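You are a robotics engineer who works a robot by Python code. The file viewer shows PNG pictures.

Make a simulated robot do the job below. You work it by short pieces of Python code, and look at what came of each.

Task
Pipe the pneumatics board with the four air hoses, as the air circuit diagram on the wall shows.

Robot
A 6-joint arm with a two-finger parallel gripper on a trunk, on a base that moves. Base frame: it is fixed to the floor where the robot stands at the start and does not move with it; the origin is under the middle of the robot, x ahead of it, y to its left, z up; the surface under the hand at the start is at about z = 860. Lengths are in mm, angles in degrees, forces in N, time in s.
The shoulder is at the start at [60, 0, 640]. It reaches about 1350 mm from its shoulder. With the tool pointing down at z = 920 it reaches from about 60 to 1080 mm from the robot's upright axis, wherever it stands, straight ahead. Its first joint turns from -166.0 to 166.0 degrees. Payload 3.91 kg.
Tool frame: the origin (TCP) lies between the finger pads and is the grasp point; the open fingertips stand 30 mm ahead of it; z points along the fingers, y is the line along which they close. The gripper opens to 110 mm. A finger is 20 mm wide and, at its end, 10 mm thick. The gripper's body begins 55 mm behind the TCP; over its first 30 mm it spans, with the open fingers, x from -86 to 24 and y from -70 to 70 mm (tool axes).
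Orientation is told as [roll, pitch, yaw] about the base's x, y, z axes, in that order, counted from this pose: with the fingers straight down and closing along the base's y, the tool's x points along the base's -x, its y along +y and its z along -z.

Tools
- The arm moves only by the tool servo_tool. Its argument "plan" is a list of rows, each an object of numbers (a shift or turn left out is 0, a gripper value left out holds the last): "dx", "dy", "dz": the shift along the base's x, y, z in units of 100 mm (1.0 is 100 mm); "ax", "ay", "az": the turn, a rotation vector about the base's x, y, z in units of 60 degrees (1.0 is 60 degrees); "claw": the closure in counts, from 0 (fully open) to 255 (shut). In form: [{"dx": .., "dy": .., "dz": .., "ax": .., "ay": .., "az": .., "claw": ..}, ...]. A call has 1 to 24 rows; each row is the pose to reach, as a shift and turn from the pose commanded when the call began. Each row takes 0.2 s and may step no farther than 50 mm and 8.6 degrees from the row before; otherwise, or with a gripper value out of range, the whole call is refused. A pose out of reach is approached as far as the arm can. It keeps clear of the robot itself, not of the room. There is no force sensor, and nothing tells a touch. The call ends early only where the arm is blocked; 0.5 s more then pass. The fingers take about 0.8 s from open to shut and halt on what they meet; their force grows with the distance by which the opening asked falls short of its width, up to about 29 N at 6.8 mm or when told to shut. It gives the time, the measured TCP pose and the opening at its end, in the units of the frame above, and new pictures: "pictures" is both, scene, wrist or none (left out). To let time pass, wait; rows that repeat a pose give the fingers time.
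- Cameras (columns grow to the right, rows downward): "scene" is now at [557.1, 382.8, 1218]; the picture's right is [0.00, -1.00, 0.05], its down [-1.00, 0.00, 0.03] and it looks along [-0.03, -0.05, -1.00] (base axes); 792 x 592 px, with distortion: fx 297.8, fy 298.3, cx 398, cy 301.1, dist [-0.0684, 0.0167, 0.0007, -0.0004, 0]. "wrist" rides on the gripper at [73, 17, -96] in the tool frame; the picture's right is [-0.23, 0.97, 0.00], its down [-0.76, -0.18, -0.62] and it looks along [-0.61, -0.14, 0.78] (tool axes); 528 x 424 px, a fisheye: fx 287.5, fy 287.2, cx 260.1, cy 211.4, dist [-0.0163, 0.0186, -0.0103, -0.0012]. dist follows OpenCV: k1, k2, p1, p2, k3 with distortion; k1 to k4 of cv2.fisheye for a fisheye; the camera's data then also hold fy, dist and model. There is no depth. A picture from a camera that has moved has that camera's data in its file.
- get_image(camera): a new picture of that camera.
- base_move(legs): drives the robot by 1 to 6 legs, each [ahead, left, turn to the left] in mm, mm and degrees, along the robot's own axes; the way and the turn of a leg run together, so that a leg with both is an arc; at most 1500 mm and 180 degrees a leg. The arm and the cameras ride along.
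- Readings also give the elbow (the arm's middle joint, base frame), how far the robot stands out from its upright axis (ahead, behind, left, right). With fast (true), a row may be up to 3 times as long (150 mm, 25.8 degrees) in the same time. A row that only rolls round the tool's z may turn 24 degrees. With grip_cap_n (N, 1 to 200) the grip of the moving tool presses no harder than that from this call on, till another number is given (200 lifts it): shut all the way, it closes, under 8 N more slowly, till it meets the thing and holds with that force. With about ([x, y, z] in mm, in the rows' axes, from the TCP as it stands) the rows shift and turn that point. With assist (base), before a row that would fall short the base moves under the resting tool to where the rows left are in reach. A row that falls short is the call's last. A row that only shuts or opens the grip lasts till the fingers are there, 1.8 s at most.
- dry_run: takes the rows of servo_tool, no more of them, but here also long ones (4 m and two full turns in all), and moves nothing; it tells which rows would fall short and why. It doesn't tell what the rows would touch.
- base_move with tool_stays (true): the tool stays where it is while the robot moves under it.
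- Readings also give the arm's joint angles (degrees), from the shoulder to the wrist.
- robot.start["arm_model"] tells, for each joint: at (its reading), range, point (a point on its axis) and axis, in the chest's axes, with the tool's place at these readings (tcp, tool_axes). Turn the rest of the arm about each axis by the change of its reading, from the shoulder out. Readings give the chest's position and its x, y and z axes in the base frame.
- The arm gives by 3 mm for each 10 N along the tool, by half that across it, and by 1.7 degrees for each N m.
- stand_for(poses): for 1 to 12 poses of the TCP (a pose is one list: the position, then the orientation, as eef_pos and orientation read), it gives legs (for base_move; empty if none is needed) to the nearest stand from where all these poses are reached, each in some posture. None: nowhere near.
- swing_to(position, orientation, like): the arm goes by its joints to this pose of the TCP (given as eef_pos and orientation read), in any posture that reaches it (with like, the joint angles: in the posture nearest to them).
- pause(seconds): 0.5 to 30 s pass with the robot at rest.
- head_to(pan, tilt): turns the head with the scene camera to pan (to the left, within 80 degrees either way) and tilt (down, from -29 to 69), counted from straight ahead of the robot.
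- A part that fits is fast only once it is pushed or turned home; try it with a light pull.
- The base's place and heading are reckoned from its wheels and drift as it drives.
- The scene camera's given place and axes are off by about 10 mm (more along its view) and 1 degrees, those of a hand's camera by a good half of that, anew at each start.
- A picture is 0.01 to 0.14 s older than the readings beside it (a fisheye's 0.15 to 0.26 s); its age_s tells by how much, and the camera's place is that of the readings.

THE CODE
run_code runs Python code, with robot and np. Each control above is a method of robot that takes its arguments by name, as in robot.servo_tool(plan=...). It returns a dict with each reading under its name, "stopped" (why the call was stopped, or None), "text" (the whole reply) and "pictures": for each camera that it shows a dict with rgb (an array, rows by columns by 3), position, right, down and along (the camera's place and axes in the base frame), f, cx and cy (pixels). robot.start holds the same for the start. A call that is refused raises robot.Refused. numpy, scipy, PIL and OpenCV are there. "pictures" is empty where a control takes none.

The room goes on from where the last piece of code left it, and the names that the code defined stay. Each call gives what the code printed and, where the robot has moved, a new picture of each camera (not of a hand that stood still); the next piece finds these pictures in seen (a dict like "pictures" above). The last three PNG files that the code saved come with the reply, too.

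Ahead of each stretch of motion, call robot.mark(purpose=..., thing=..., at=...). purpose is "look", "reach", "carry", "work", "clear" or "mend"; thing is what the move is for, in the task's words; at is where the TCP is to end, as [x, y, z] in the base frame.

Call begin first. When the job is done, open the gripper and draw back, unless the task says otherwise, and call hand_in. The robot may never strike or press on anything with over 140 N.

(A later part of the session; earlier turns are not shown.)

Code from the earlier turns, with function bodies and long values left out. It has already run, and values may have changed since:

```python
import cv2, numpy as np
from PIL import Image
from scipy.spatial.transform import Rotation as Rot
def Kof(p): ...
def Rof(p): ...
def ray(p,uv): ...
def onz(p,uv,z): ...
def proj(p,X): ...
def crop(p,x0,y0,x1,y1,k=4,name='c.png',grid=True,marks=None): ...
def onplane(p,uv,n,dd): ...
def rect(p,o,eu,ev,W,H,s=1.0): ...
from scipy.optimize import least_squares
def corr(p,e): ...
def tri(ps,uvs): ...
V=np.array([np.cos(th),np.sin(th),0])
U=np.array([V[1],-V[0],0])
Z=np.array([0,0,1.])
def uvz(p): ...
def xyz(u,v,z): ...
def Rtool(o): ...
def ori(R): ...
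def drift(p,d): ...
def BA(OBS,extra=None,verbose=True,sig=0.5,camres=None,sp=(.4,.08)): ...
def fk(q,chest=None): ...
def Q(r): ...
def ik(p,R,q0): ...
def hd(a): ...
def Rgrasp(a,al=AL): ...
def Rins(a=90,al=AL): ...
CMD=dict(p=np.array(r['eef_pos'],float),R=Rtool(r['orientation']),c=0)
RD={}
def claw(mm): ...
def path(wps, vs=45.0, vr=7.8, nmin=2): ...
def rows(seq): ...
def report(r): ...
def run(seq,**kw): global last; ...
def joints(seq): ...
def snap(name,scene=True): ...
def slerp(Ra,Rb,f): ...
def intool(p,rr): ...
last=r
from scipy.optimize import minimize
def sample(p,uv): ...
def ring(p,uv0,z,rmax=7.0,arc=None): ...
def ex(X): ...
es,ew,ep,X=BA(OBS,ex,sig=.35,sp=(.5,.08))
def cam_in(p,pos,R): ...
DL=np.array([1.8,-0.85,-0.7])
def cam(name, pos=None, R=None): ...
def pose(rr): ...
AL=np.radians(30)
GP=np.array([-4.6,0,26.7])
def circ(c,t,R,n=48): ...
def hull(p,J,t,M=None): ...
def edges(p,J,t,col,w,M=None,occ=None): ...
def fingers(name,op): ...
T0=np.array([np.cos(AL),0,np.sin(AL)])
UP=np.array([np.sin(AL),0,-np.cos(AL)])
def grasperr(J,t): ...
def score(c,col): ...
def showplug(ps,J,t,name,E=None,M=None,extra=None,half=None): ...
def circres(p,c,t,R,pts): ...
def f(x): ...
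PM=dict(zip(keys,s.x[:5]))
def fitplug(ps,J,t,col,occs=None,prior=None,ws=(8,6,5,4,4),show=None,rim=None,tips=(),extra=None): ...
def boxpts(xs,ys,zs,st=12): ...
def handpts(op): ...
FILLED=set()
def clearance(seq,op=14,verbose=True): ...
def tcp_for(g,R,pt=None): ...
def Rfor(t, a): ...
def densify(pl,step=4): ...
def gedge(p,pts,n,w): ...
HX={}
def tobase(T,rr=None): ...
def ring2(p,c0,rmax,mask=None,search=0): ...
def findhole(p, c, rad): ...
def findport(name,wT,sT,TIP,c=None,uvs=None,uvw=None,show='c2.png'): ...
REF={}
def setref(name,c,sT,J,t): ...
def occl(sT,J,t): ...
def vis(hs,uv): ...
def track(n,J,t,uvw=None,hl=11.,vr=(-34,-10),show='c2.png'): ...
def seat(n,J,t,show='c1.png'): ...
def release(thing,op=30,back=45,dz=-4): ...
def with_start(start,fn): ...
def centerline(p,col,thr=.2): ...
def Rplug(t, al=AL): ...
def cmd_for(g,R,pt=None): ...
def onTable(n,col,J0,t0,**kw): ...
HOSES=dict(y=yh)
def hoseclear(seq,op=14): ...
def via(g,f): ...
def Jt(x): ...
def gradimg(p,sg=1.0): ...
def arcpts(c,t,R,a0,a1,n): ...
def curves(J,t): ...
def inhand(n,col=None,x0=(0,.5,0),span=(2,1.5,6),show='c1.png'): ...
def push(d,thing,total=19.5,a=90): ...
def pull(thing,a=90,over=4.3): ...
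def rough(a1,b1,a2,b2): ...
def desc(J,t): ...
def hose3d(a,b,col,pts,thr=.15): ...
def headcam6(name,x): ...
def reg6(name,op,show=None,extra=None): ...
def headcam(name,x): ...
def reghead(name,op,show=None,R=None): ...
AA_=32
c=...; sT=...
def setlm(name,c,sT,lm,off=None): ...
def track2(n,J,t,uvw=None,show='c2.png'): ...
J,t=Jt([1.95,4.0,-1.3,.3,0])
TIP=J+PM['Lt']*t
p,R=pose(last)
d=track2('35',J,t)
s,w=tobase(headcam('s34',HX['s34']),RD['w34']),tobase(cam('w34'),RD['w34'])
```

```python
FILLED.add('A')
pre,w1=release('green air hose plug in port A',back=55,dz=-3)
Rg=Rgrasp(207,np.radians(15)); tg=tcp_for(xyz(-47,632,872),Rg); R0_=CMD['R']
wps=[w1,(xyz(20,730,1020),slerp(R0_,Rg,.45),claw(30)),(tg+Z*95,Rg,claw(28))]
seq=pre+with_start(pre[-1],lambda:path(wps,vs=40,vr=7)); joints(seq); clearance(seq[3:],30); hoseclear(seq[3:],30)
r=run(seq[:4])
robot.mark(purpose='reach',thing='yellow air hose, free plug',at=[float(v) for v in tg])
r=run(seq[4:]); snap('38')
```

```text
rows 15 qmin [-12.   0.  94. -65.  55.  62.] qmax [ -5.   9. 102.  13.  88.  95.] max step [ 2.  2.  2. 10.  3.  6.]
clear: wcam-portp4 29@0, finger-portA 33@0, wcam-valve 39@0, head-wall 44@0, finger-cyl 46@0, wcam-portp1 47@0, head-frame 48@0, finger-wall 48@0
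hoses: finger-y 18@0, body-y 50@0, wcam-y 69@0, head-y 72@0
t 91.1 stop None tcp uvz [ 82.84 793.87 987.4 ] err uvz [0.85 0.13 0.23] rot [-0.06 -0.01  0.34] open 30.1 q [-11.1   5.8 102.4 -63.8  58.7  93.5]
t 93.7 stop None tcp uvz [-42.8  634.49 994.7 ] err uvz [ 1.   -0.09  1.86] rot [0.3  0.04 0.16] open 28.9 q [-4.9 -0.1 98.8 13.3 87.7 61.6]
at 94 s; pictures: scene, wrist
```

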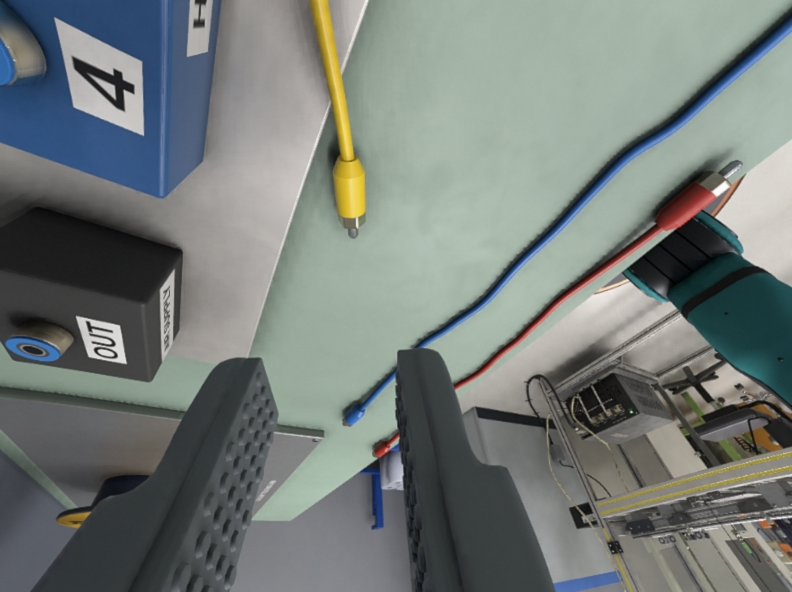

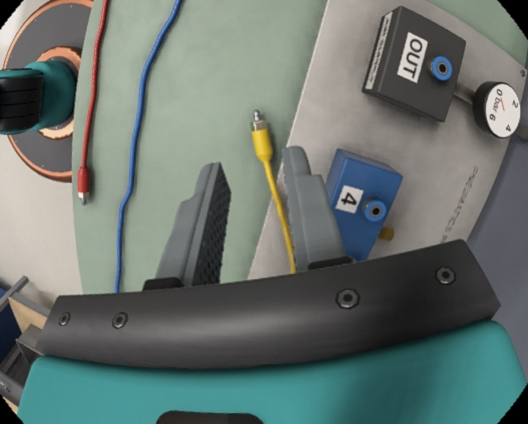

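```python
sT=reghead('s38',last['opening']); wT=cam('w38'); s,w=tobase(sT),tobase(wT)
Jy,ty=rough((256,109),(354,238),(266,161),(347,157)); Jy,ty=fitplug([w,s],Jy,ty,'y',ws=(5,4,3,3),show='c1.png'); desc(Jy,ty)
e=tri([w,s],[(375.5,211),(-20,30)]) if False else None
Rg=Rplug(ty); tg=tcp_for(Jy-11.5*ty,Rg)-Rg@UP*1.2
clearance([(tg,Rg,0)],22)
print('board edge',uvz(onz(w,[(285,147),(272,195),(310,60)],872)),uvz(onz(s,[(330,100),(300,190),(258,330)],872)))
print('plug tip z',uvz(Jy+17.2*ty))
```

```text
head s38 [ 0.98 -2.28  0.12 -0.11] pred [ 1.02 -2.1   0.35] n 87 med 0.25
tip [-72.68 617.16 865.37] back [-32.98 636.87 870.09] len 44.6 res [-0.08  0.  ] [0.62 0.03]
fit y J [559.62 284.35 868.93] t [-0.75, 0.662, 0.011] n [87, 84] med 0.40
J [-56.6  625.16 868.93] grasp [-47.23 629.89 868.81] heading 206.8 pitch 0.6
clear: head-valve -22@0, head-portp2 -3@0, finger-board -2@0, finger-table 0@0, head-portp1 0@0, head-board 1@0, body-portp4 11@0, head-table 12@0
board edge [[ -49.04  648.23  872.  ]
 [  -5.51  649.06  872.  ]
 [-123.52  648.19  872.  ]] [[ -15.65  651.51  872.  ]
 [ -55.42  650.93  872.  ]
 [-162.72  648.48  872.  ]]
plug tip z [-71.95 617.4  869.12]
at 94 s; pictures: c1.png
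```

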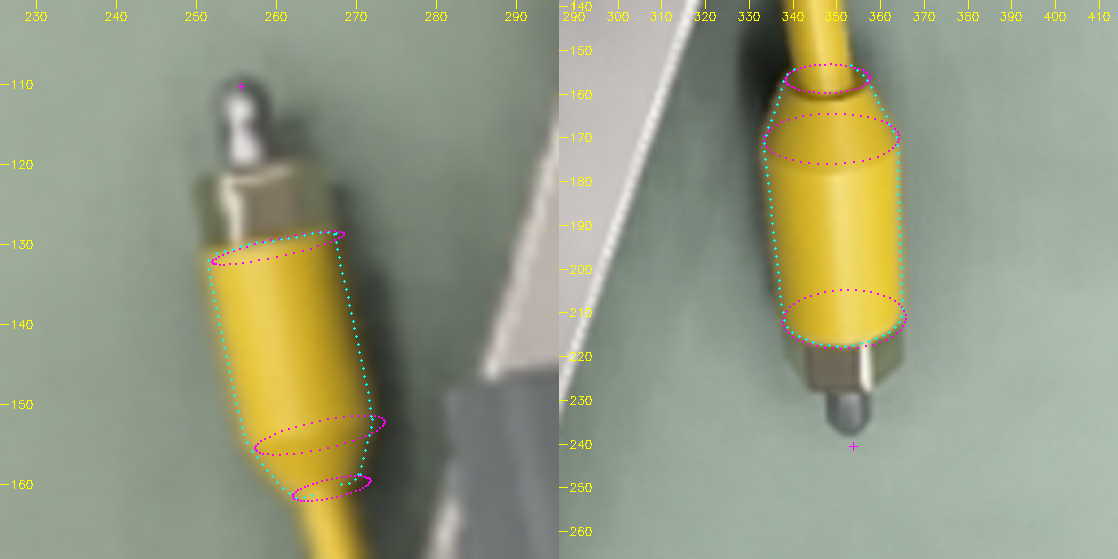

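```python
CN=np.array([-10.,0,30])      # lowest fingertip corner
Gy=xyz(-47.2,629.9,869); hy=206.8
def cage_pose(G,h,tilt,lift):
    R=Rgrasp(h,np.radians(tilt)); c=G-1.7*hd(h); c[2]=ZT+lift; return tcp_for(c,R,CN),R
ZT=861.8
for h,tilt,sh in [(206.8,6,0),(206.8,10,0),(190,10,8),(186,26,10),(186,30,10),(182,30,10)]:
    p_,R_=cage_pose(Gy-sh*V,h,tilt,1.0); print(h,tilt,sh,end=' '); clearance([(p_,R_,0)],20 if sh==0 else 15)
p_,R_=cage_pose(Gy-1.0*hd(hy-90),hy,8,17)
robot.mark(purpose='reach',thing='yellow air hose, free plug',at=[float(v) for v in p_-Z*16])
r=run(path([(p_,R_,claw(21))],vs=32)); snap('39')
J,t,d=onTable('39','y',Jy,hd(hy)-.08*Z,ws=(12,10,8,6,5,4))
s,w=tobase(headcam('s39',HX['s39'])),tobase(cam('w39'))
```

```text
206.8 6 0 clear: finger-table 1@0, finger-board 2@0, head-valve 4@0, head-portp1 15@0, head-portp4 28@0, finger-valve 29@0, body-portp4 37@0, head-board 38@0
206.8 10 0 clear: head-valve -1@0, finger-table 1@0, finger-board 2@0, head-portp1 10@0, finger-valve 27@0, head-portp4 28@0, body-portp4 33@0, head-board 33@0
190 10 8 clear: finger-table 1@0, finger-board 11@0, head-valve 15@0, head-board 33@0, body-valve 37@0, finger-valve 37@0, body-portp4 38@0, head-portp1 41@0
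186 26 10 clear: finger-table 1@0, head-board 9@0, finger-board 13@0, head-valve 17@0, head-table 20@0, body-valve 26@0, body-portp4 37@0, body-portp1 38@0
186 30 10 clear: finger-table 1@0, head-board 3@0, finger-board 13@0, head-table 14@0, head-valve 16@0, body-valve 22@0, body-portp1 34@0, body-portp4 37@0
182 30 10 clear: finger-table 1@0, head-board 3@0, finger-board 13@0, head-table 14@0, body-valve 23@0, head-valve 24@0, body-portp1 36@0, finger-valve 40@0
t 95.0 stop None tcp uvz [-49.35 629.68 911.3 ] err uvz [-0.13  0.97  2.34] rot [-0.13 -0.18  0.46] open 20.8 q [ -7.8  -0.3 107.3   7.2  76.3  63.9]
head s39 [ 1.1  -2.21  0.12  0.04] pred [ 1.09 -2.1   0.28] n 93 med 0.24
fit y J [ 0.25  0.77 43.58] t [0.975, 0.012, 0.223] n [79, 83] med 0.17
plug from grasp point: along 2.60, y 0.64, up -15.28; yaw 0.7 pitch 16.8
in base: J [-56.29 625.85 869.11] t [-51.04 -25.55  -5.  ]
at 95 s; pictures: scene, wrist, c1.png
```

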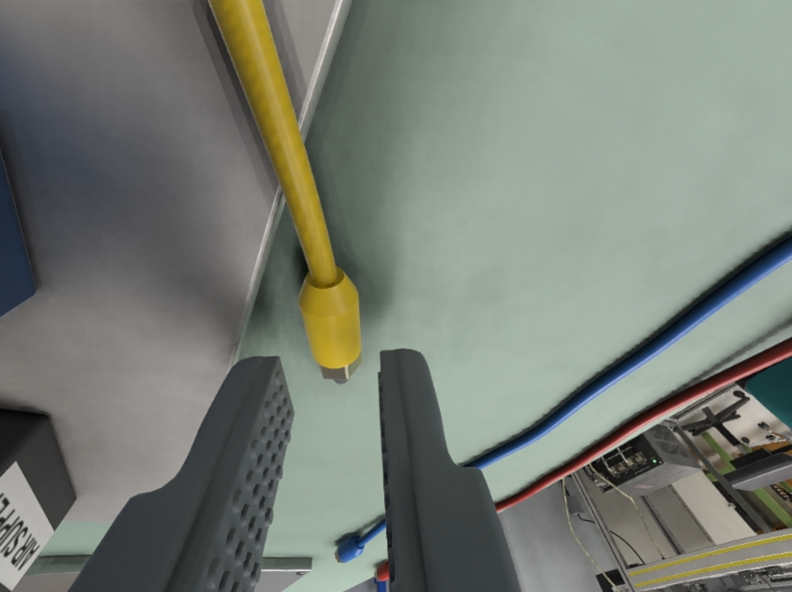

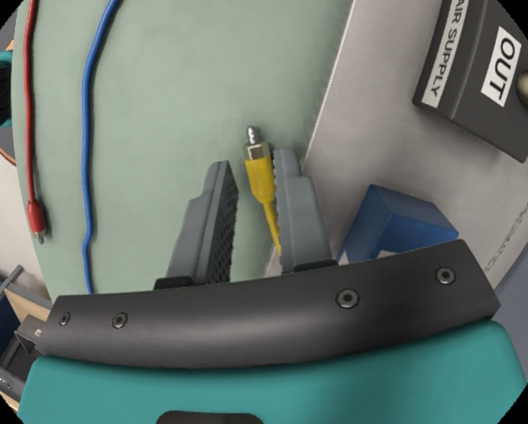

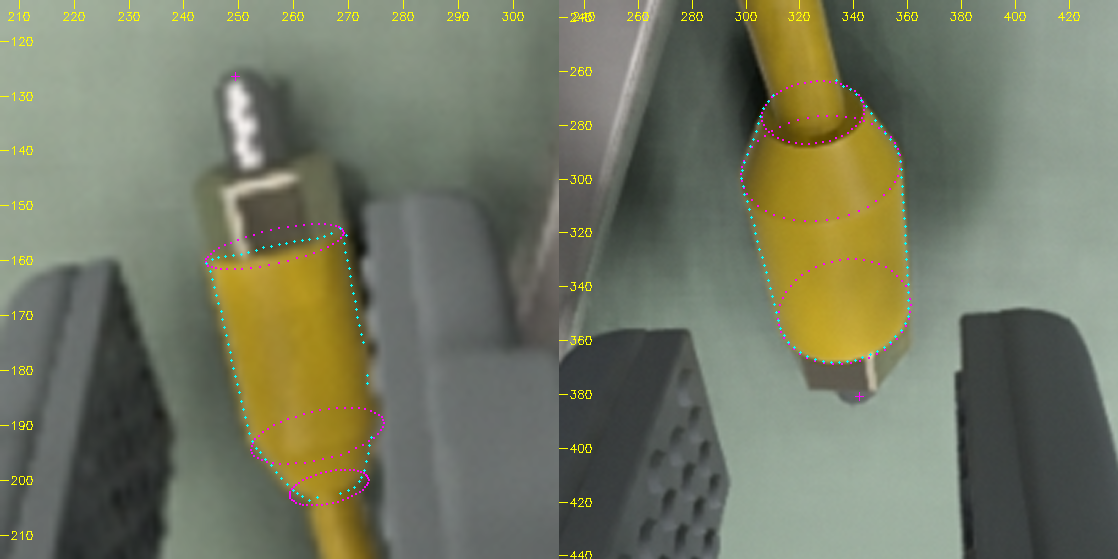

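```python
p,R=pose(last); Jb=p+R@(J+DL); tb=R@t; Gy=Jb-10.5*tb; hy=np.degrees(np.arctan2(tb@V,tb@U))%360; ZT=Jb[2]-7.6; off=(CMD['p']-p)*.6; print(hy,ZT)
def cp(G,h,tilt,lift,op): a,b=cage_pose(G,h,tilt,lift); return (a+off,b,claw(op))
G0=Gy-1.2*hd(hy-90)
s1_=path([cp(G0,hy,7,2.2,21)],vs=9)
s2_=[s1_[-1][:2]+(claw(16),)]
s3_=[cp(G0-V*10*f+U*1.5*f,hy+(186-hy)*f,7+3*f,2.0,16) for f in (.2,.5,.8,1)]+[cp(G0-V*10+U*1.5,186,tl,1.8,16) for tl in (15,21,25,26)]
seq=s1_+s2_+s3_; clearance(seq[:len(s1_)],21); clearance(s3_,16)
r=run(seq); snap('40')
p,R=pose(last); J,t,d=onTable('40','y',p+R@(GP+DL+10.5*T0),R@T0)
```

```text
206.58848824269006 861.5101958975569
clear: finger-table 0@2, head-valve 2@2, finger-board 2@2, head-portp1 15@2, finger-valve 29@1, head-portp4 29@2, body-portp4 36@2, head-board 36@2
clear: finger-table -0@7, head-valve 1@0, finger-board 6@0, head-board 8@7, head-table 19@7, head-portp1 20@0, body-valve 25@7, finger-valve 33@0
t 98.4 stop None tcp uvz [-36.61 619.53 893.2 ] err uvz [ 1.17 -0.94  1.37] rot [0.18 0.02 0.05] open 16.1 q [ -0.1  -0.6 111.7  26.3  75.5  70.9]
head s40 [ 0.68 -2.39  0.28 -0.11] pred [ 0.54 -2.29  0.28] n 91 med 0.23
fit y J [ 1.03 -0.56 29.17] t [0.872, -0.138, 0.47] n [59, 59] med 0.16
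plug from grasp point: along -4.28, y 0.89, up 0.37; yaw -7.9 pitch 1.6
in base: J [-51.41 616.62 868.84] t [-55.56 -13.82  -2.35]
at 99 s; pictures: scene, wrist, c1.png
```

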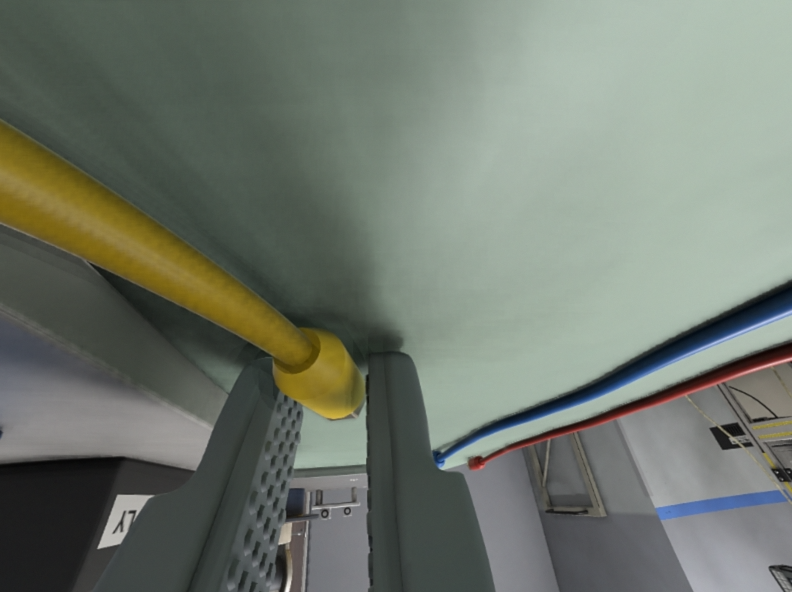

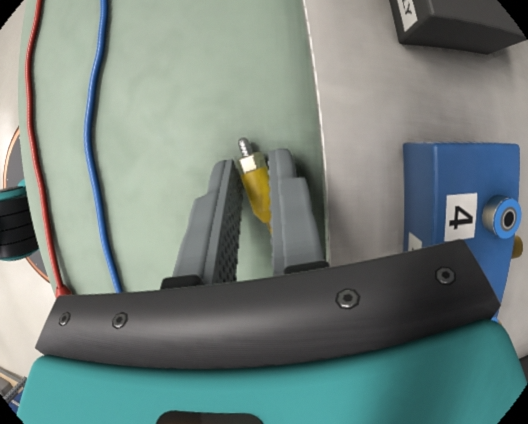

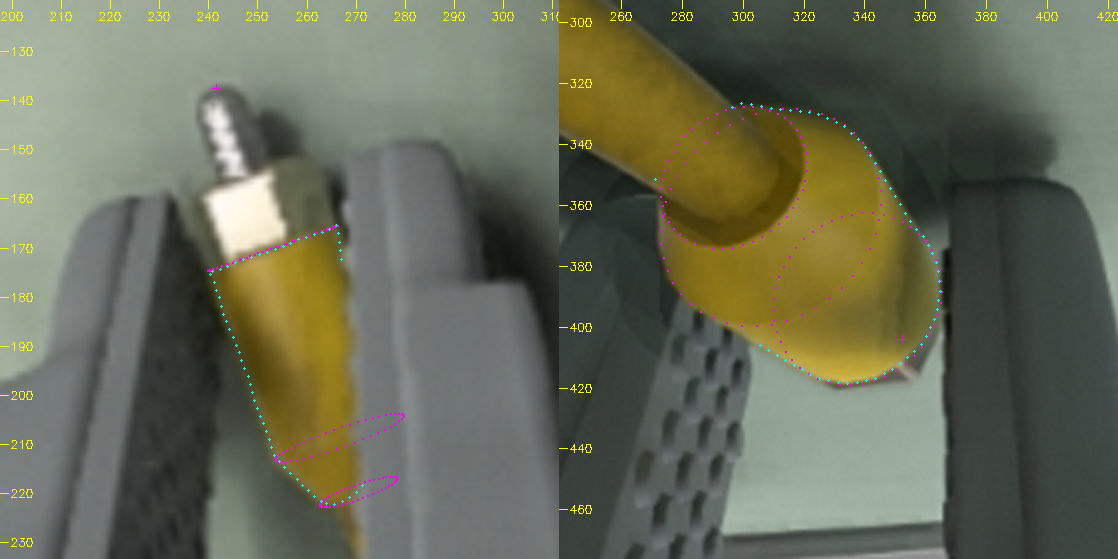

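```python
R_=CMD['R']; g_=CMD['p']+R_@(GP+DL); Rn=Rot.from_euler('z',3.5,degrees=True).as_matrix()@R_
gn=g_+R_@(-5.3*T0)+R_@np.array([0,.7,0]); gn[2]=g_[2]-.8; pa=tcp_for(gn,Rn)
seq=path([(pa,Rn)],vs=4); clearance(seq[-1:],16)
r=run(seq+[(pa,Rn,255.),(pa,Rn,255.)]); snap('41')
J,t,wT,sT=inhand('41',x0=(0,1.2,1.5),span=(4,1.5,6))
```

```text
clear: finger-table -1@0, head-board 8@0, head-valve 10@0, finger-board 12@0, head-table 19@0, body-valve 24@0, body-portp1 34@0, body-portp4 35@0
t 100.2 stop None tcp uvz [-31.28 621.28 890.8 ] err uvz [ 1.44 -0.97 -0.23] rot [-0.18 -0.03 -0.08] open 12.9 q [  0.4   0.2 110.9  25.8  77.3  67.7]
head s41 [ 0.57 -2.37  0.28  0.18] pred [ 0.59 -2.27  0.31] n 92 med 0.22
in hand: along -2.53 up 0.65 pitch 3.2 y 0.40 yaw 0.0 score 249 tip [18.22  0.42 37.35]
at 100 s; pictures: scene, wrist, c1.png
```

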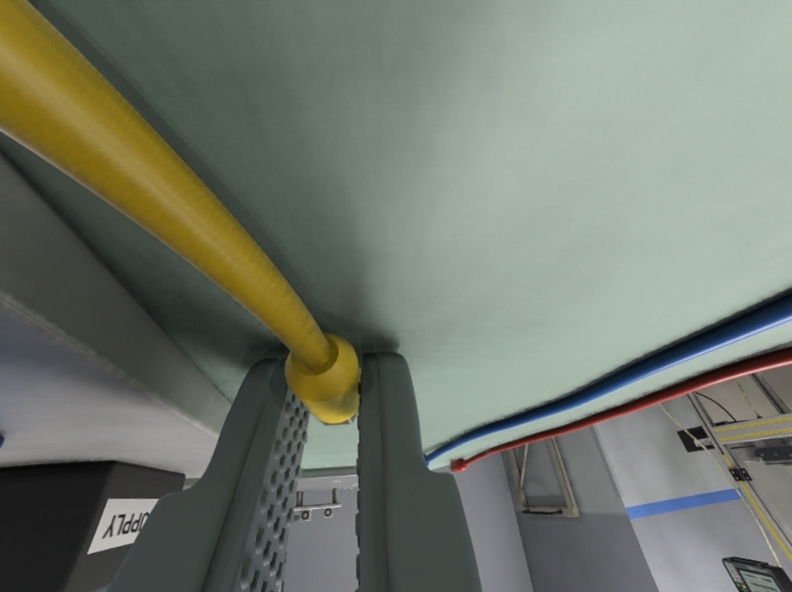

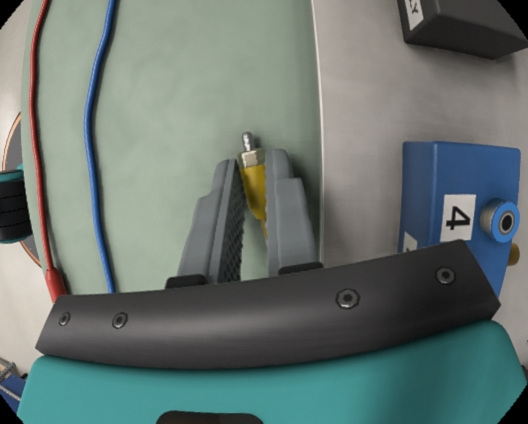

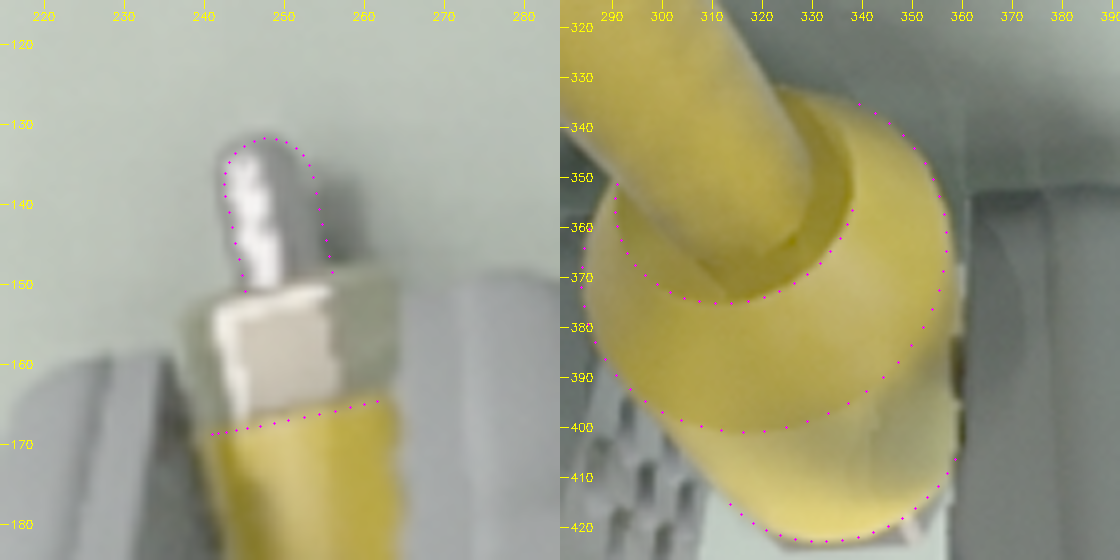

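```python
R_=CMD['R']; p0=CMD['p']; pa=p0+hd(9.5)*5.0+Z*.6
robot.mark(purpose='mend',thing='yellow air hose, free plug, better grip',at=[float(v) for v in pa])
r=run([(p0+Z*.6,R_,claw(19)),((p0+pa)/2+Z*.3,R_,claw(19)),(pa,R_,claw(19))]); snap('42')
p,R=pose(last); J,t,d=onTable('42','y',p+R@(GP+DL+10.5*T0),R@T0)
```

```text
t 101.5 stop None tcp uvz [-27.2  622.34 892.2 ] err uvz [ 0.59 -0.73  0.57] rot [-0.27 -0.04  0.07] open 19.0 q [  0.8   0.4 110.6  25.7  77.6  67.4]
head s42 [ 0.82 -2.35  0.36 -0.28] pred [ 0.6  -2.27  0.32] n 88 med 0.21
fit y J [ 7.89 -2.6  32.27] t [0.837, -0.274, 0.473] n [71, 66] med 0.18
plug from grasp point: along 3.50, y 0.27, up 1.32; yaw -15.7 pitch 0.5
in base: J [-48.84 615.08 868.09] t [-51.63 -24.63  -3.25]
at 102 s; pictures: scene, wrist, c1.png
```

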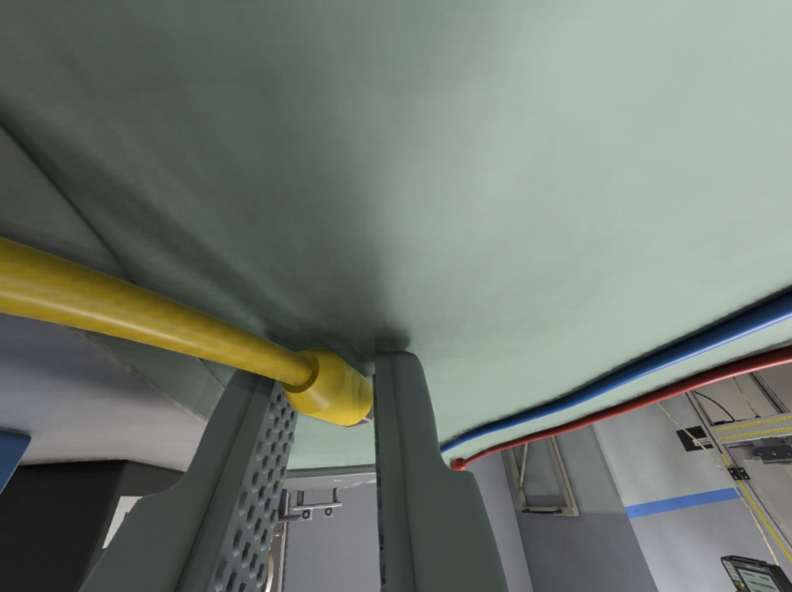

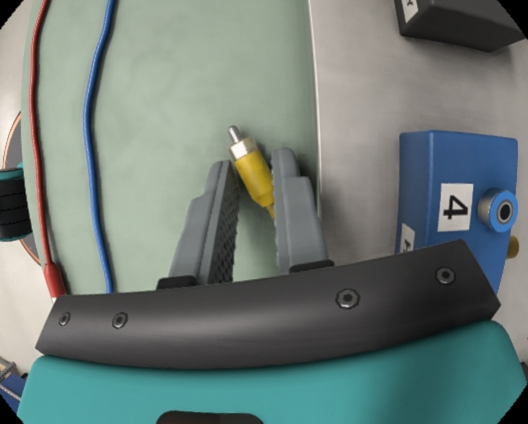

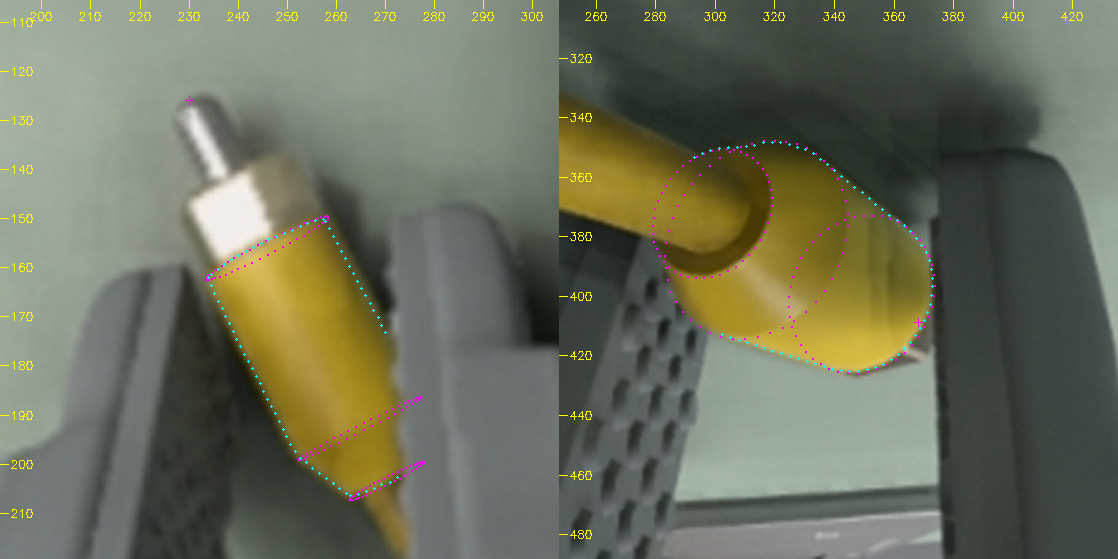

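```python
R_=CMD['R']; pa=CMD['p']-hd(9.5)*1.0
r=run([(pa,R_,claw(15.5)),(pa,R_,255.),(pa,R_,255.)]); snap('43')
J,t,wT,sT=inhand('43',x0=(2,1.2,1.5),span=(4,1.5,6))
```

```text
t 102.2 stop None tcp uvz [-27.68 622.75 892.3 ] err uvz [ 1.09 -0.16  0.67] rot [0.25 0.14 0.01] open 12.6 q [  0.8   0.2 110.8  25.9  77.2  67.2]
head s43 [ 0.78 -2.33  0.4   0.03] pred [ 0.6  -2.27  0.31] n 93 med 0.23
in hand: along 4.09 up 0.95 pitch 2.4 y 0.43 yaw 0.1 score 244 tip [23.93  0.49 40.73]
at 102 s; pictures: scene, wrist, c1.png
```

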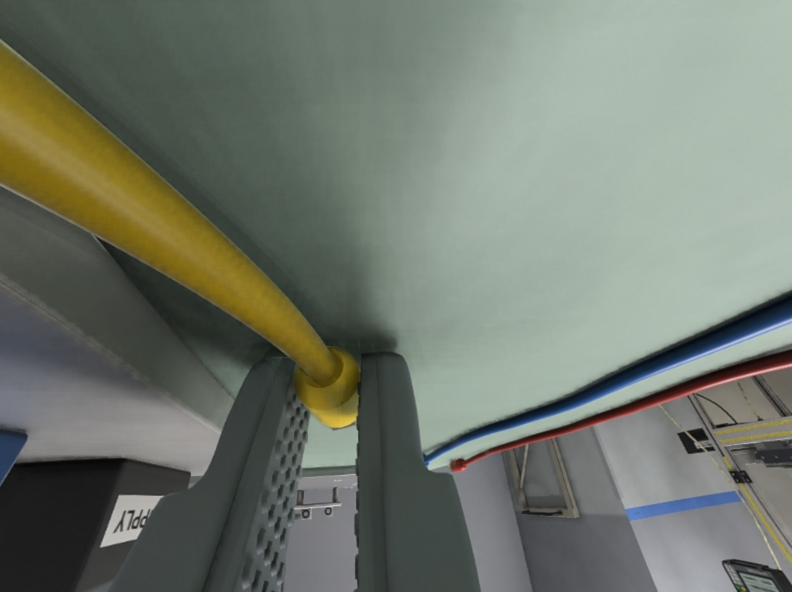

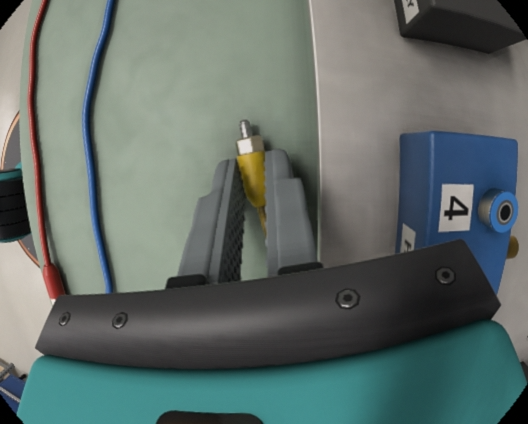

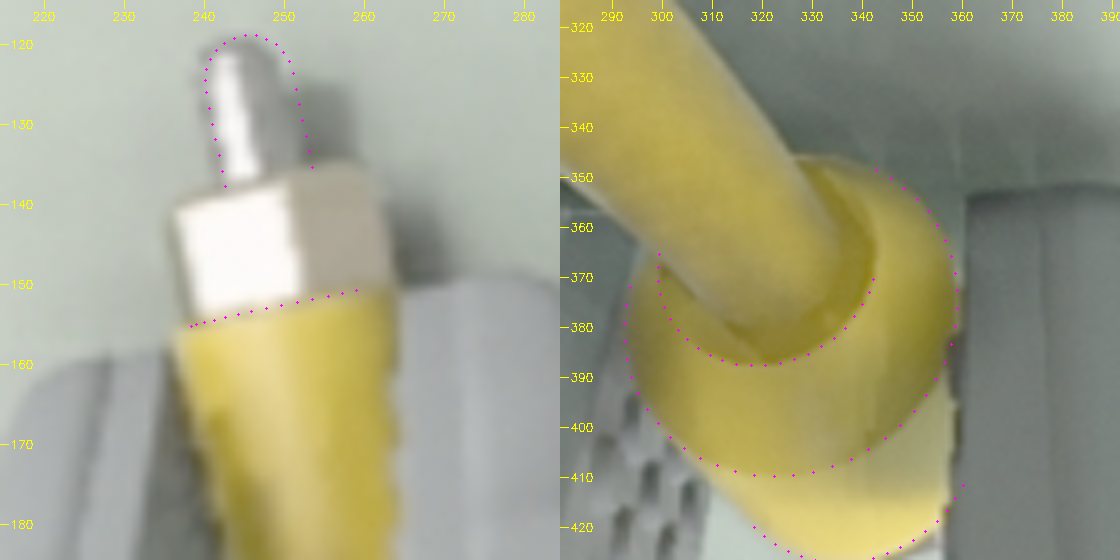

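```python
TIP=J+PM['Lt']*t; Rg=CMD['R']; AA_=62; Ri=Rfor(t,AA_); HOSES.pop('y',None)
HOSES['g']=np.array([X['A']+Z*35,xyz(138,835,1030),xyz(205,785,1090),xyz(280,720,1020),X['fOUT']+Z*35])
wps=[(CMD['p']+Z*28,Rg),via((-25,640,945),.25),via((30,690,985),.75),(tcp_for(X['p2']+Z*27+hd(AA_)*6,Ri,TIP),Ri)]
seq=path(wps,vs=22,vr=6.5); joints(seq); clearance(seq); hoseclear(seq); clearance([(tcp_for(X['p2']-Z*10,Ri,TIP),Ri,0)])
print(robot.dry_run(plan=rows(seq[:24]))['text'])
robot.mark(purpose='carry',thing='yellow air hose plug to valve port 2',at=[float(v) for v in tcp_for(X['p2'],Ri,TIP)])
r=run(seq); snap('44')
if last['opening']>11:
    J,t,wT,sT=inhand('44',x0=(4,1,2.4),span=(1,1,4.5)); TIP=J+PM['Lt']*t; print('plug axis',uvz(pose(last)[1]@t)*57.3)
    c,d=findport('p2',wT,sT,TIP)
```

```text
rows 18 qmin [-12.  -9. 105. -71.  29.  65.] qmax [  0.   0. 119.  26.  80.  83.] max step [ 2.  1.  2. 10.  5.  6.]
clear: head-valve 9@0, finger-table 9@0, finger-board 13@0, head-board 18@0, head-table 29@0, body-valve 35@0, body-portp1 37@0, finger-valve 37@0
hoses: finger-g 110@17, head-g 127@17, body-g 136@0, wcam-g 245@0
clear: finger-portp2 7@0, finger-valve 19@0, finger-portp1 23@0, wcam-table 37@0, wcam-board 45@0, body-valve 46@0, body-portp4 50@0, finger-board 53@0
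every row is in reach
t 106.4 stop None tcp uvz [ 72.59 709.13 987.6 ] err uvz [ 0.78 -1.58  0.86] rot [-0.18 -0.11  0.02] open 12.5 q [ -7.1  -8.4 119.  -69.9  28.5  82.2]
head s44 [ 1.42 -1.49 -0.96  0.07] pred [ 1.37 -1.52 -1.05] n 95 med 0.22
in hand: along 3.81 up 1.32 pitch 4.3 y 0.13 yaw -0.5 score 219 tip [24.28 -0.13 39.47]
plug axis [ -0.18  -2.14 -57.26]
port p2 [ 81.61 722.4  916.7 ] map [ 80.46 725.99 918.4 ] px [227.24  60.65] [355.52 443.79] res [ 0.76 -0.09] [0.92 0.13] 3.8 9.5
port - tip (u,v,z) [ -2.47  -5.77 -29.8 ]
at 106 s; pictures: scene, wrist, c1.png, c2.png
```

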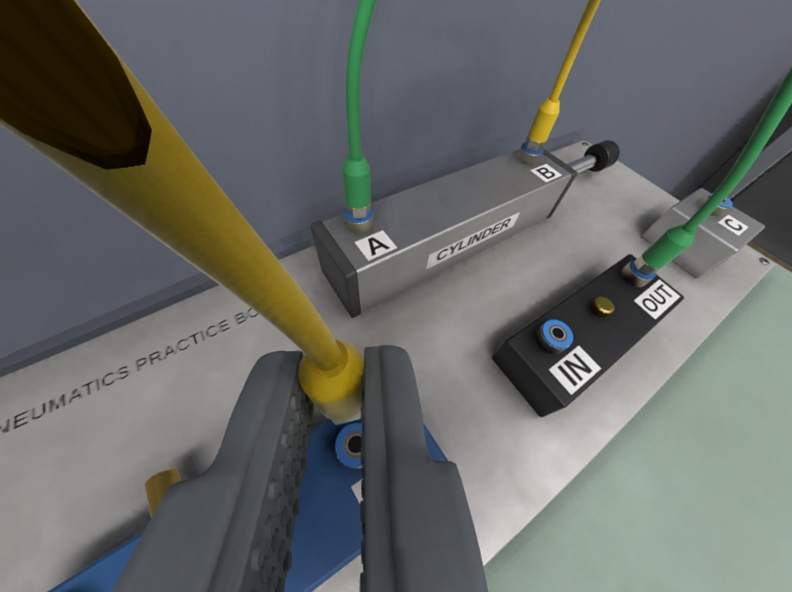

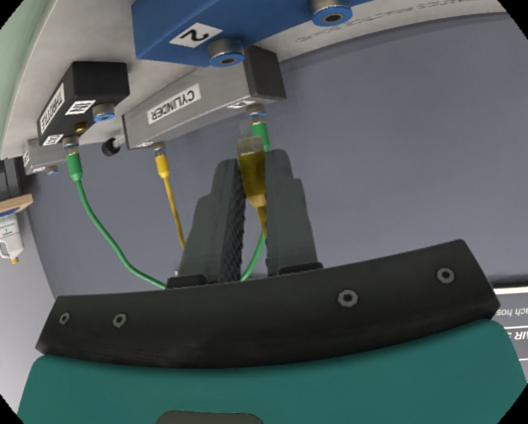

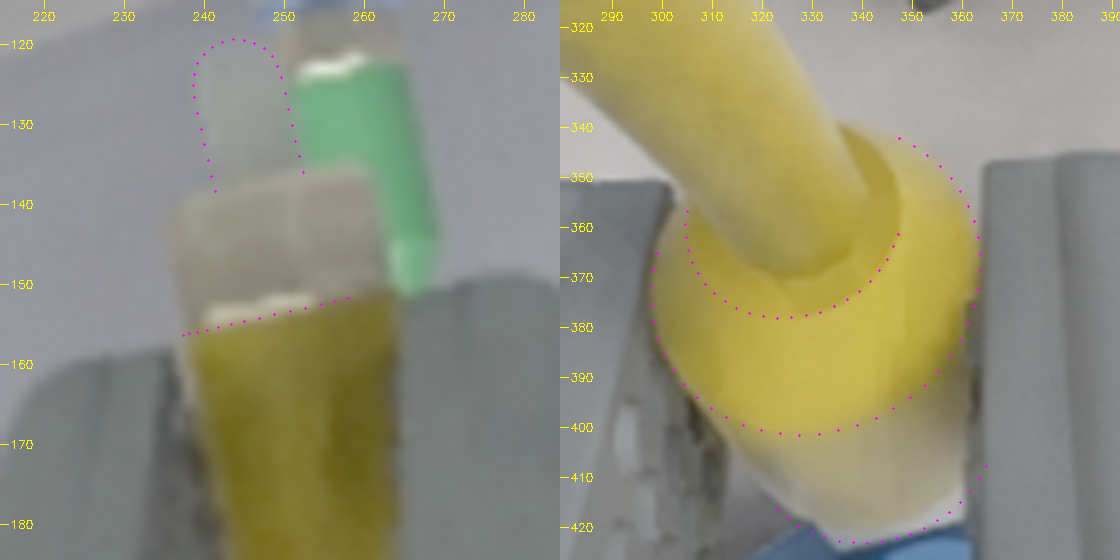

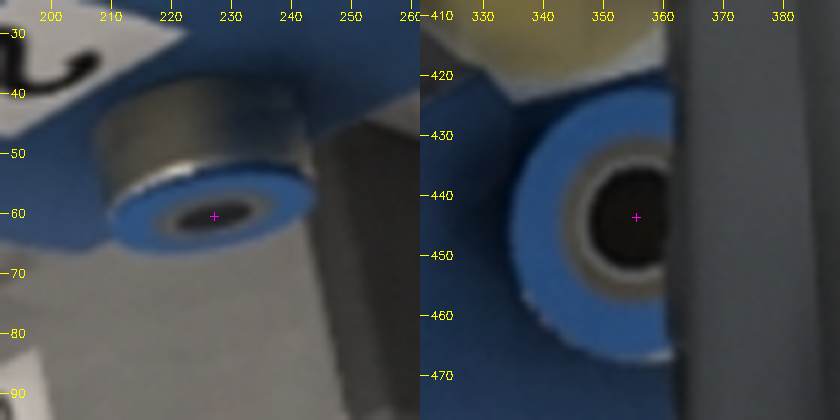

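```python
J,t=Jt([3.9,1.1,2.7,.25,-.2]); TIP=J+PM['Lt']*t; p,R=pose(last); d=c-(p+R@(TIP+DL)); print(uvz(d))
setlm('p2',c,sT,'IN')
r=run(path([(CMD['p']+d*[1,1,0]-Z*13,CMD['R']),(CMD['p']+d+Z*3.5,CMD['R'])],vs=14)); snap('45')
d=track2('45',J,t)
```

```text
[ -2.68  -6.77 -29.7 ]
landmark IN [557.63 332.63] 3.8 [-0.47  0.07  0.  ]
t 107.8 stop None tcp uvz [ 70.24 702.96 960.7 ] err uvz [ 1.11 -0.97  0.16] rot [-0.18 -0.11 -0.08] open 12.5 q [ -7.3  -8.3 121.7 -74.9  27.9  88.1]
head s45 [ 1.37 -1.51 -1.01  0.14] pred [ 1.37 -1.52 -1.05] n 94 med 0.22
port moved in reading [-0.85  0.92 -1.08] res [-2.05  3.04 -3.23  1.83] px [245.23 110.49] [576.81 294.37]
port - tip (u,v,z) [-1.21  0.33 -3.88]
at 108 s; pictures: scene, wrist, c2.png
```

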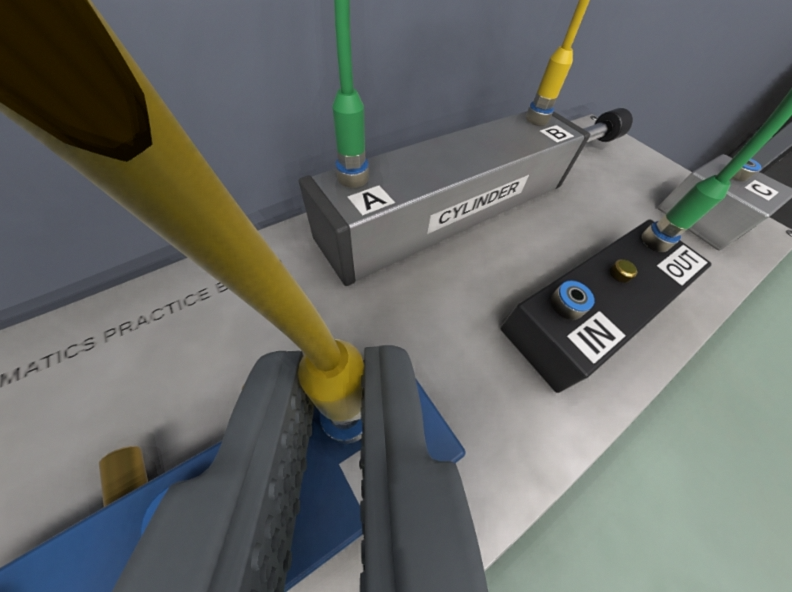

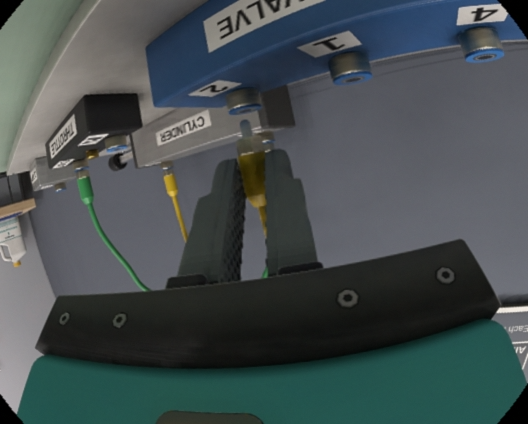

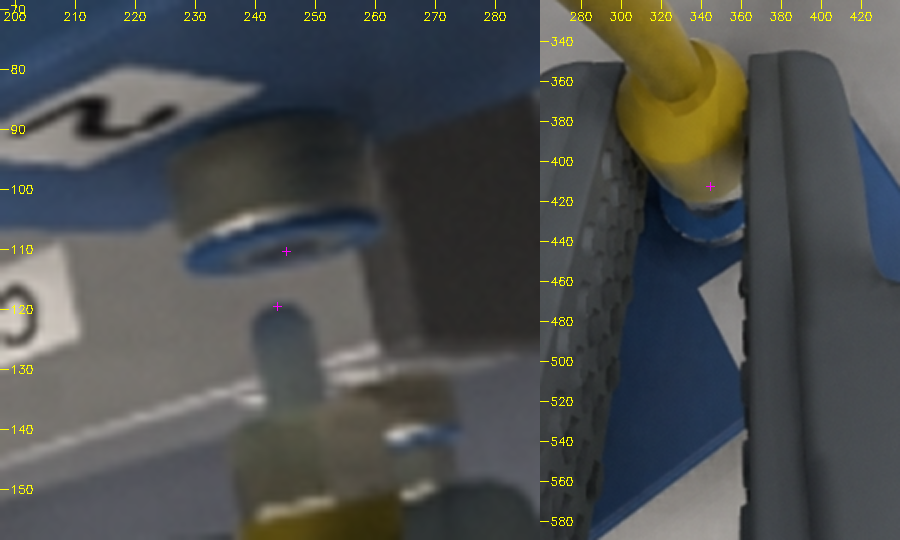

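```python
def ringrim(p,c,rs=(8.9,),show=None):
    # fit the port top by the colour step at the rim of its blue ring (near edge only is used where the side is hidden)
    aa=np.radians(np.arange(0,360,6.)); e=np.cos(aa)[:,None]*U+np.sin(aa)[:,None]*V; uv0=proj(p,c); o=proj(p,c+7.3*e)-uv0; oo=proj(p,c+10.8*e)-uv0; oi=proj(p,c+3*e)-uv0
    def f(x):
        b=lambda q:(lambda s:s[:,2]-s[:,0])(sample(p,q+x)); return -(b(o).mean()-.5*b(oo).mean()-.5*b(oi).mean())
    return minimize(f,uv0,method='Nelder-Mead',options=dict(xatol=.03,fatol=.01,initial_simplex=[uv0,uv0+[1,0],uv0+[0,1]])).x
w,s=tobase(cam('w45')),tobase(headcam('s45',HX['s45'])); p,R=pose(last)
a=ringrim(w,p+R@(TIP+DL)+d); print(a); a=np.array([244.8,109.7]); b=np.array([576.81,294.37])
o=least_squares(lambda x:np.r_[(proj(w,c+x)-a)/.3,(proj(s,REF['lm']+x)-b)/.4,x/.7],np.zeros(3)); d=c+o.x-(p+R@(TIP+DL)); print(uvz(d),o.fun)
r=push(d,'yellow air hose plug into valve port 2',total=19.0,a=AA_); snap('46'); seat('46',J,t)
```

```text
[244.86 109.72]
[-0.96  0.38 -4.27] [-2.24  3.6  -3.74  2.22  0.96  1.31 -2.09]
t 109.6 stop None tcp uvz [ 67.88 701.64 946.8 ] err uvz [-0.84 -3.73  9.53] rot [ 1.05 -0.55  0.07] open 12.6 q [ -7.5  -7.7 123.2 -81.5  27.5  95.1]
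at 110 s; pictures: scene, wrist, c1.png
```

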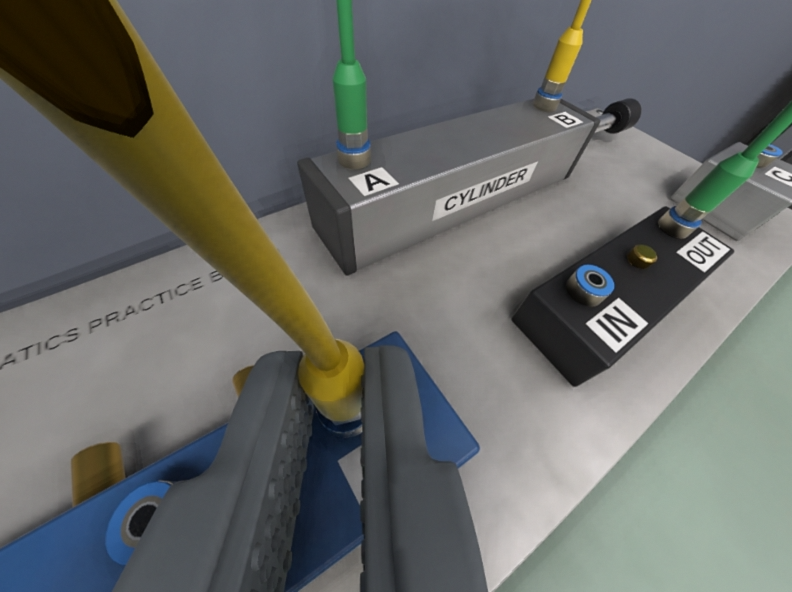

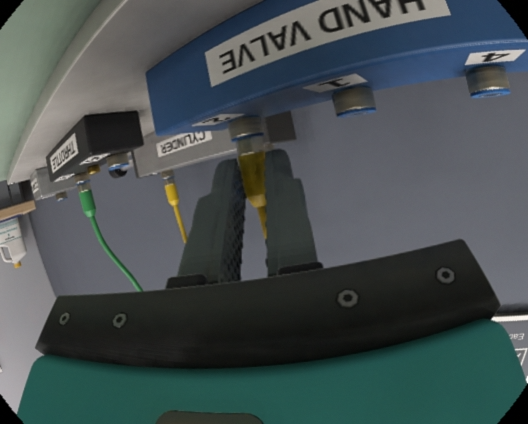

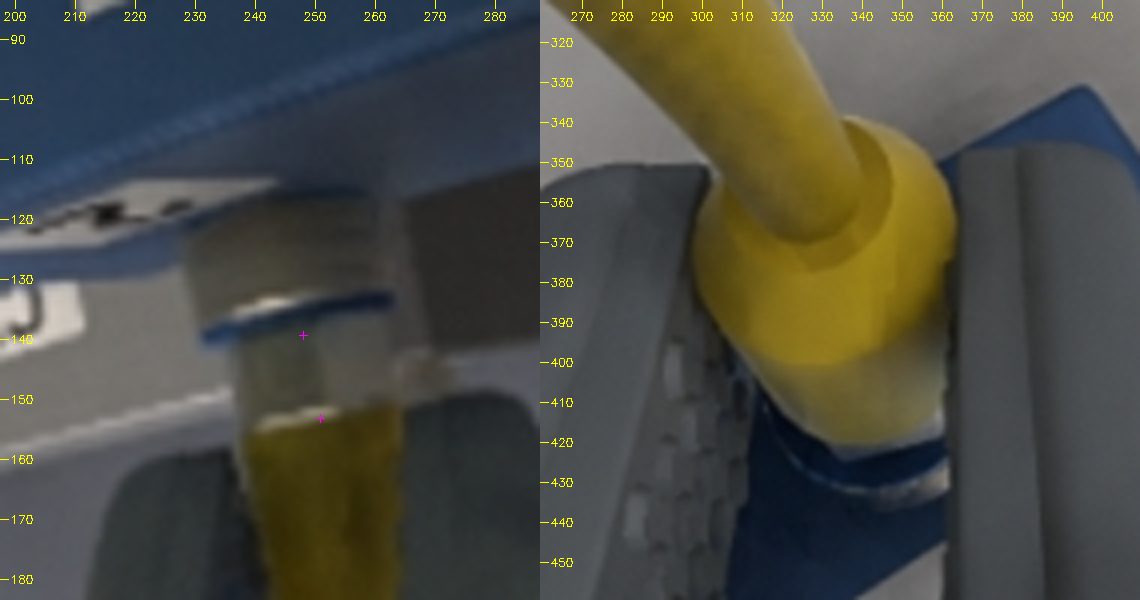

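```python
r=pull('yellow air hose plug in port 2, light pull',a=AA_); snap('47'); seat('47',J,t)
```

```text
t 110.6 stop None tcp uvz [ 68.81 702.88 949.2 ] err uvz [ 1.12 -0.53 -1.9 ] rot [-0.63  0.12 -0.08] open 12.5 q [ -7.4  -7.8 122.5 -76.3  27.7  90. ]
at 111 s; pictures: scene, wrist, c1.png
```

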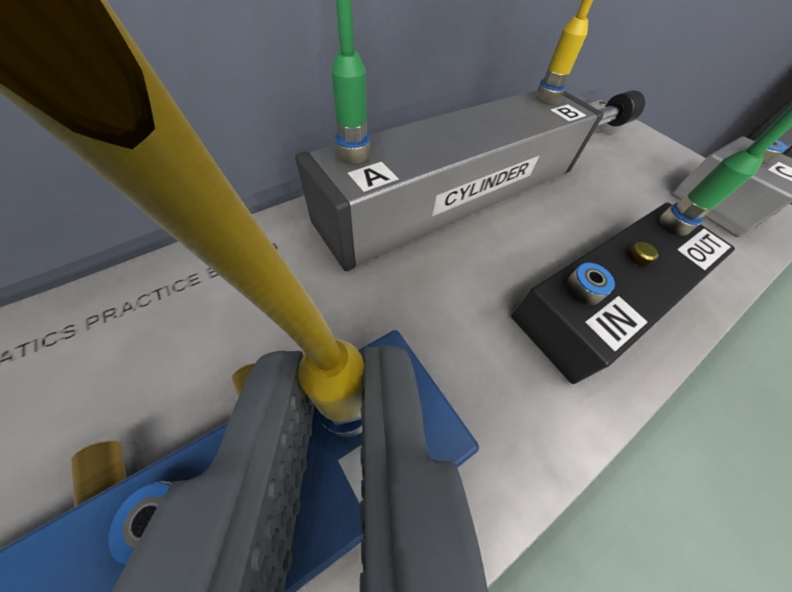

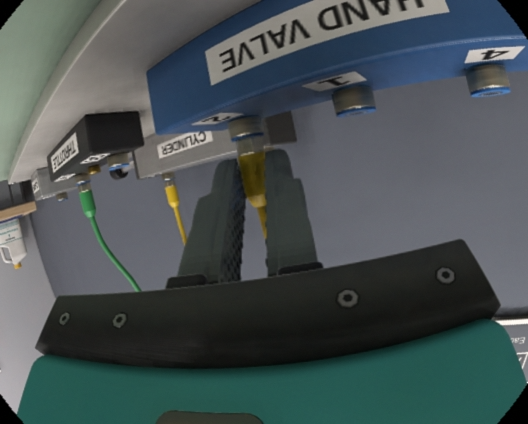

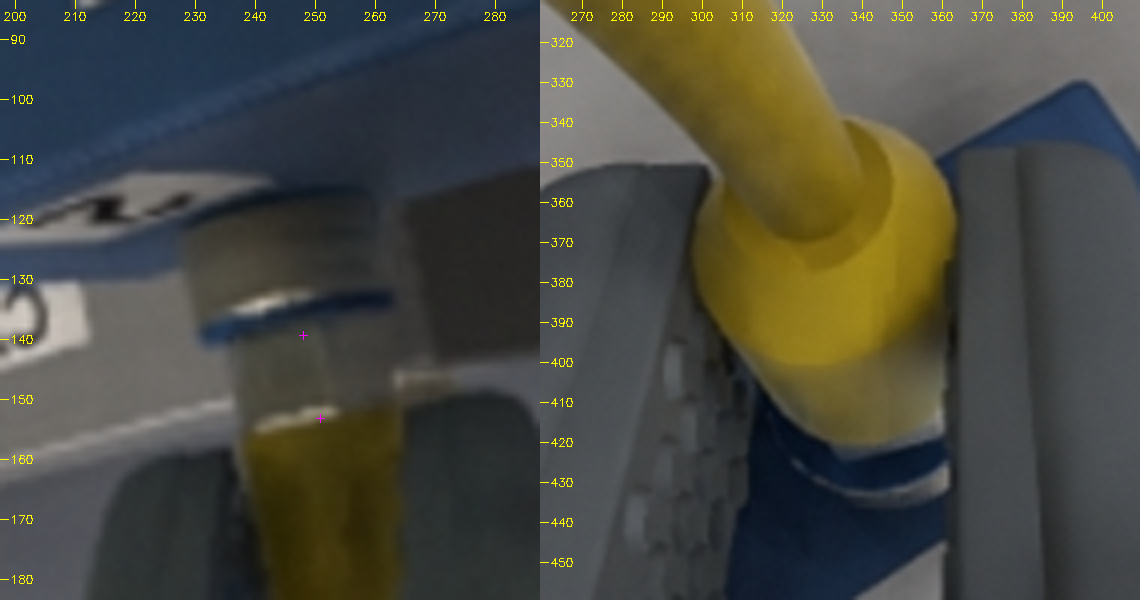

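```python
FILLED.add('p2')
pre,w1=release('yellow air hose plug in port 2',back=55,dz=-3)
bJ=xyz(-276.6,540.6,868.5); bh=177.; Rg=Rgrasp(bh,AL); tg=tcp_for(bJ-11.3*hd(bh),Rg); R0_=CMD['R']
wps=[w1,(xyz(-70,600,1000),slerp(R0_,Rg,.42),claw(30)),(tg+Z*75+U*12,Rg,claw(30)),(tg+Z*16,Rg,claw(30))]
seq=pre+with_start(pre[-1],lambda:path(wps,vs=38,vr=7.5)); joints(seq); clearance(seq[3:],30)
r=run(seq[:4])
robot.mark(purpose='reach',thing='blue air hose, left plug',at=[float(v) for v in tg])
r=run(seq[4:]); snap('48')
J,t,d=onTable('48','b',bJ,hd(bh),ws=(12,10,8,6,5,4))
```

```text
rows 21 qmin [-23. -14. 109. -78.  28.  76.] qmax [ -8.  -7. 124.  32.  70. 100.] max step [ 2.  3.  3. 12.  5.  6.]
clear: finger-table 17@17, head-table 30@17, finger-portp2 33@0, finger-portp1 38@0, finger-valve 41@0, wcam-table 59@0, finger-portp4 67@0, finger-board 75@0
t 112.0 stop None tcp uvz [ 48.13 663.22 972.1 ] err uvz [ 1.44 -0.14 -0.16] rot [-0.01 -0.2  -0.08] open 29.7 q [-10.4 -12.4 124.2 -72.8  31.1  86.9]
t 115.9 stop None tcp uvz [-254.5   538.98  910.2 ] err uvz [ 0.21 -1.33  1.78] rot [-0.09 -0.1  -0.11] open 29.7 q [-23.3  -7.7 117.8  31.8  61.8  98.2]
head s48 [ 0.43 -2.48  0.14 -0.43] pred [ 0.34 -2.33  0.2 ] n 89 med 0.24
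fit b J [-0.67 -4.9  49.04] t [0.876, -0.013, 0.483] n [88, 80] med 0.18
plug from grasp point: along 4.07, y -4.77, up -17.59; yaw -0.7 pitch 1.1
in base: J [-279.86  534.53  868.87] t [-57.24   2.39   1.03]
at 116 s; pictures: scene, wrist, c1.png
```

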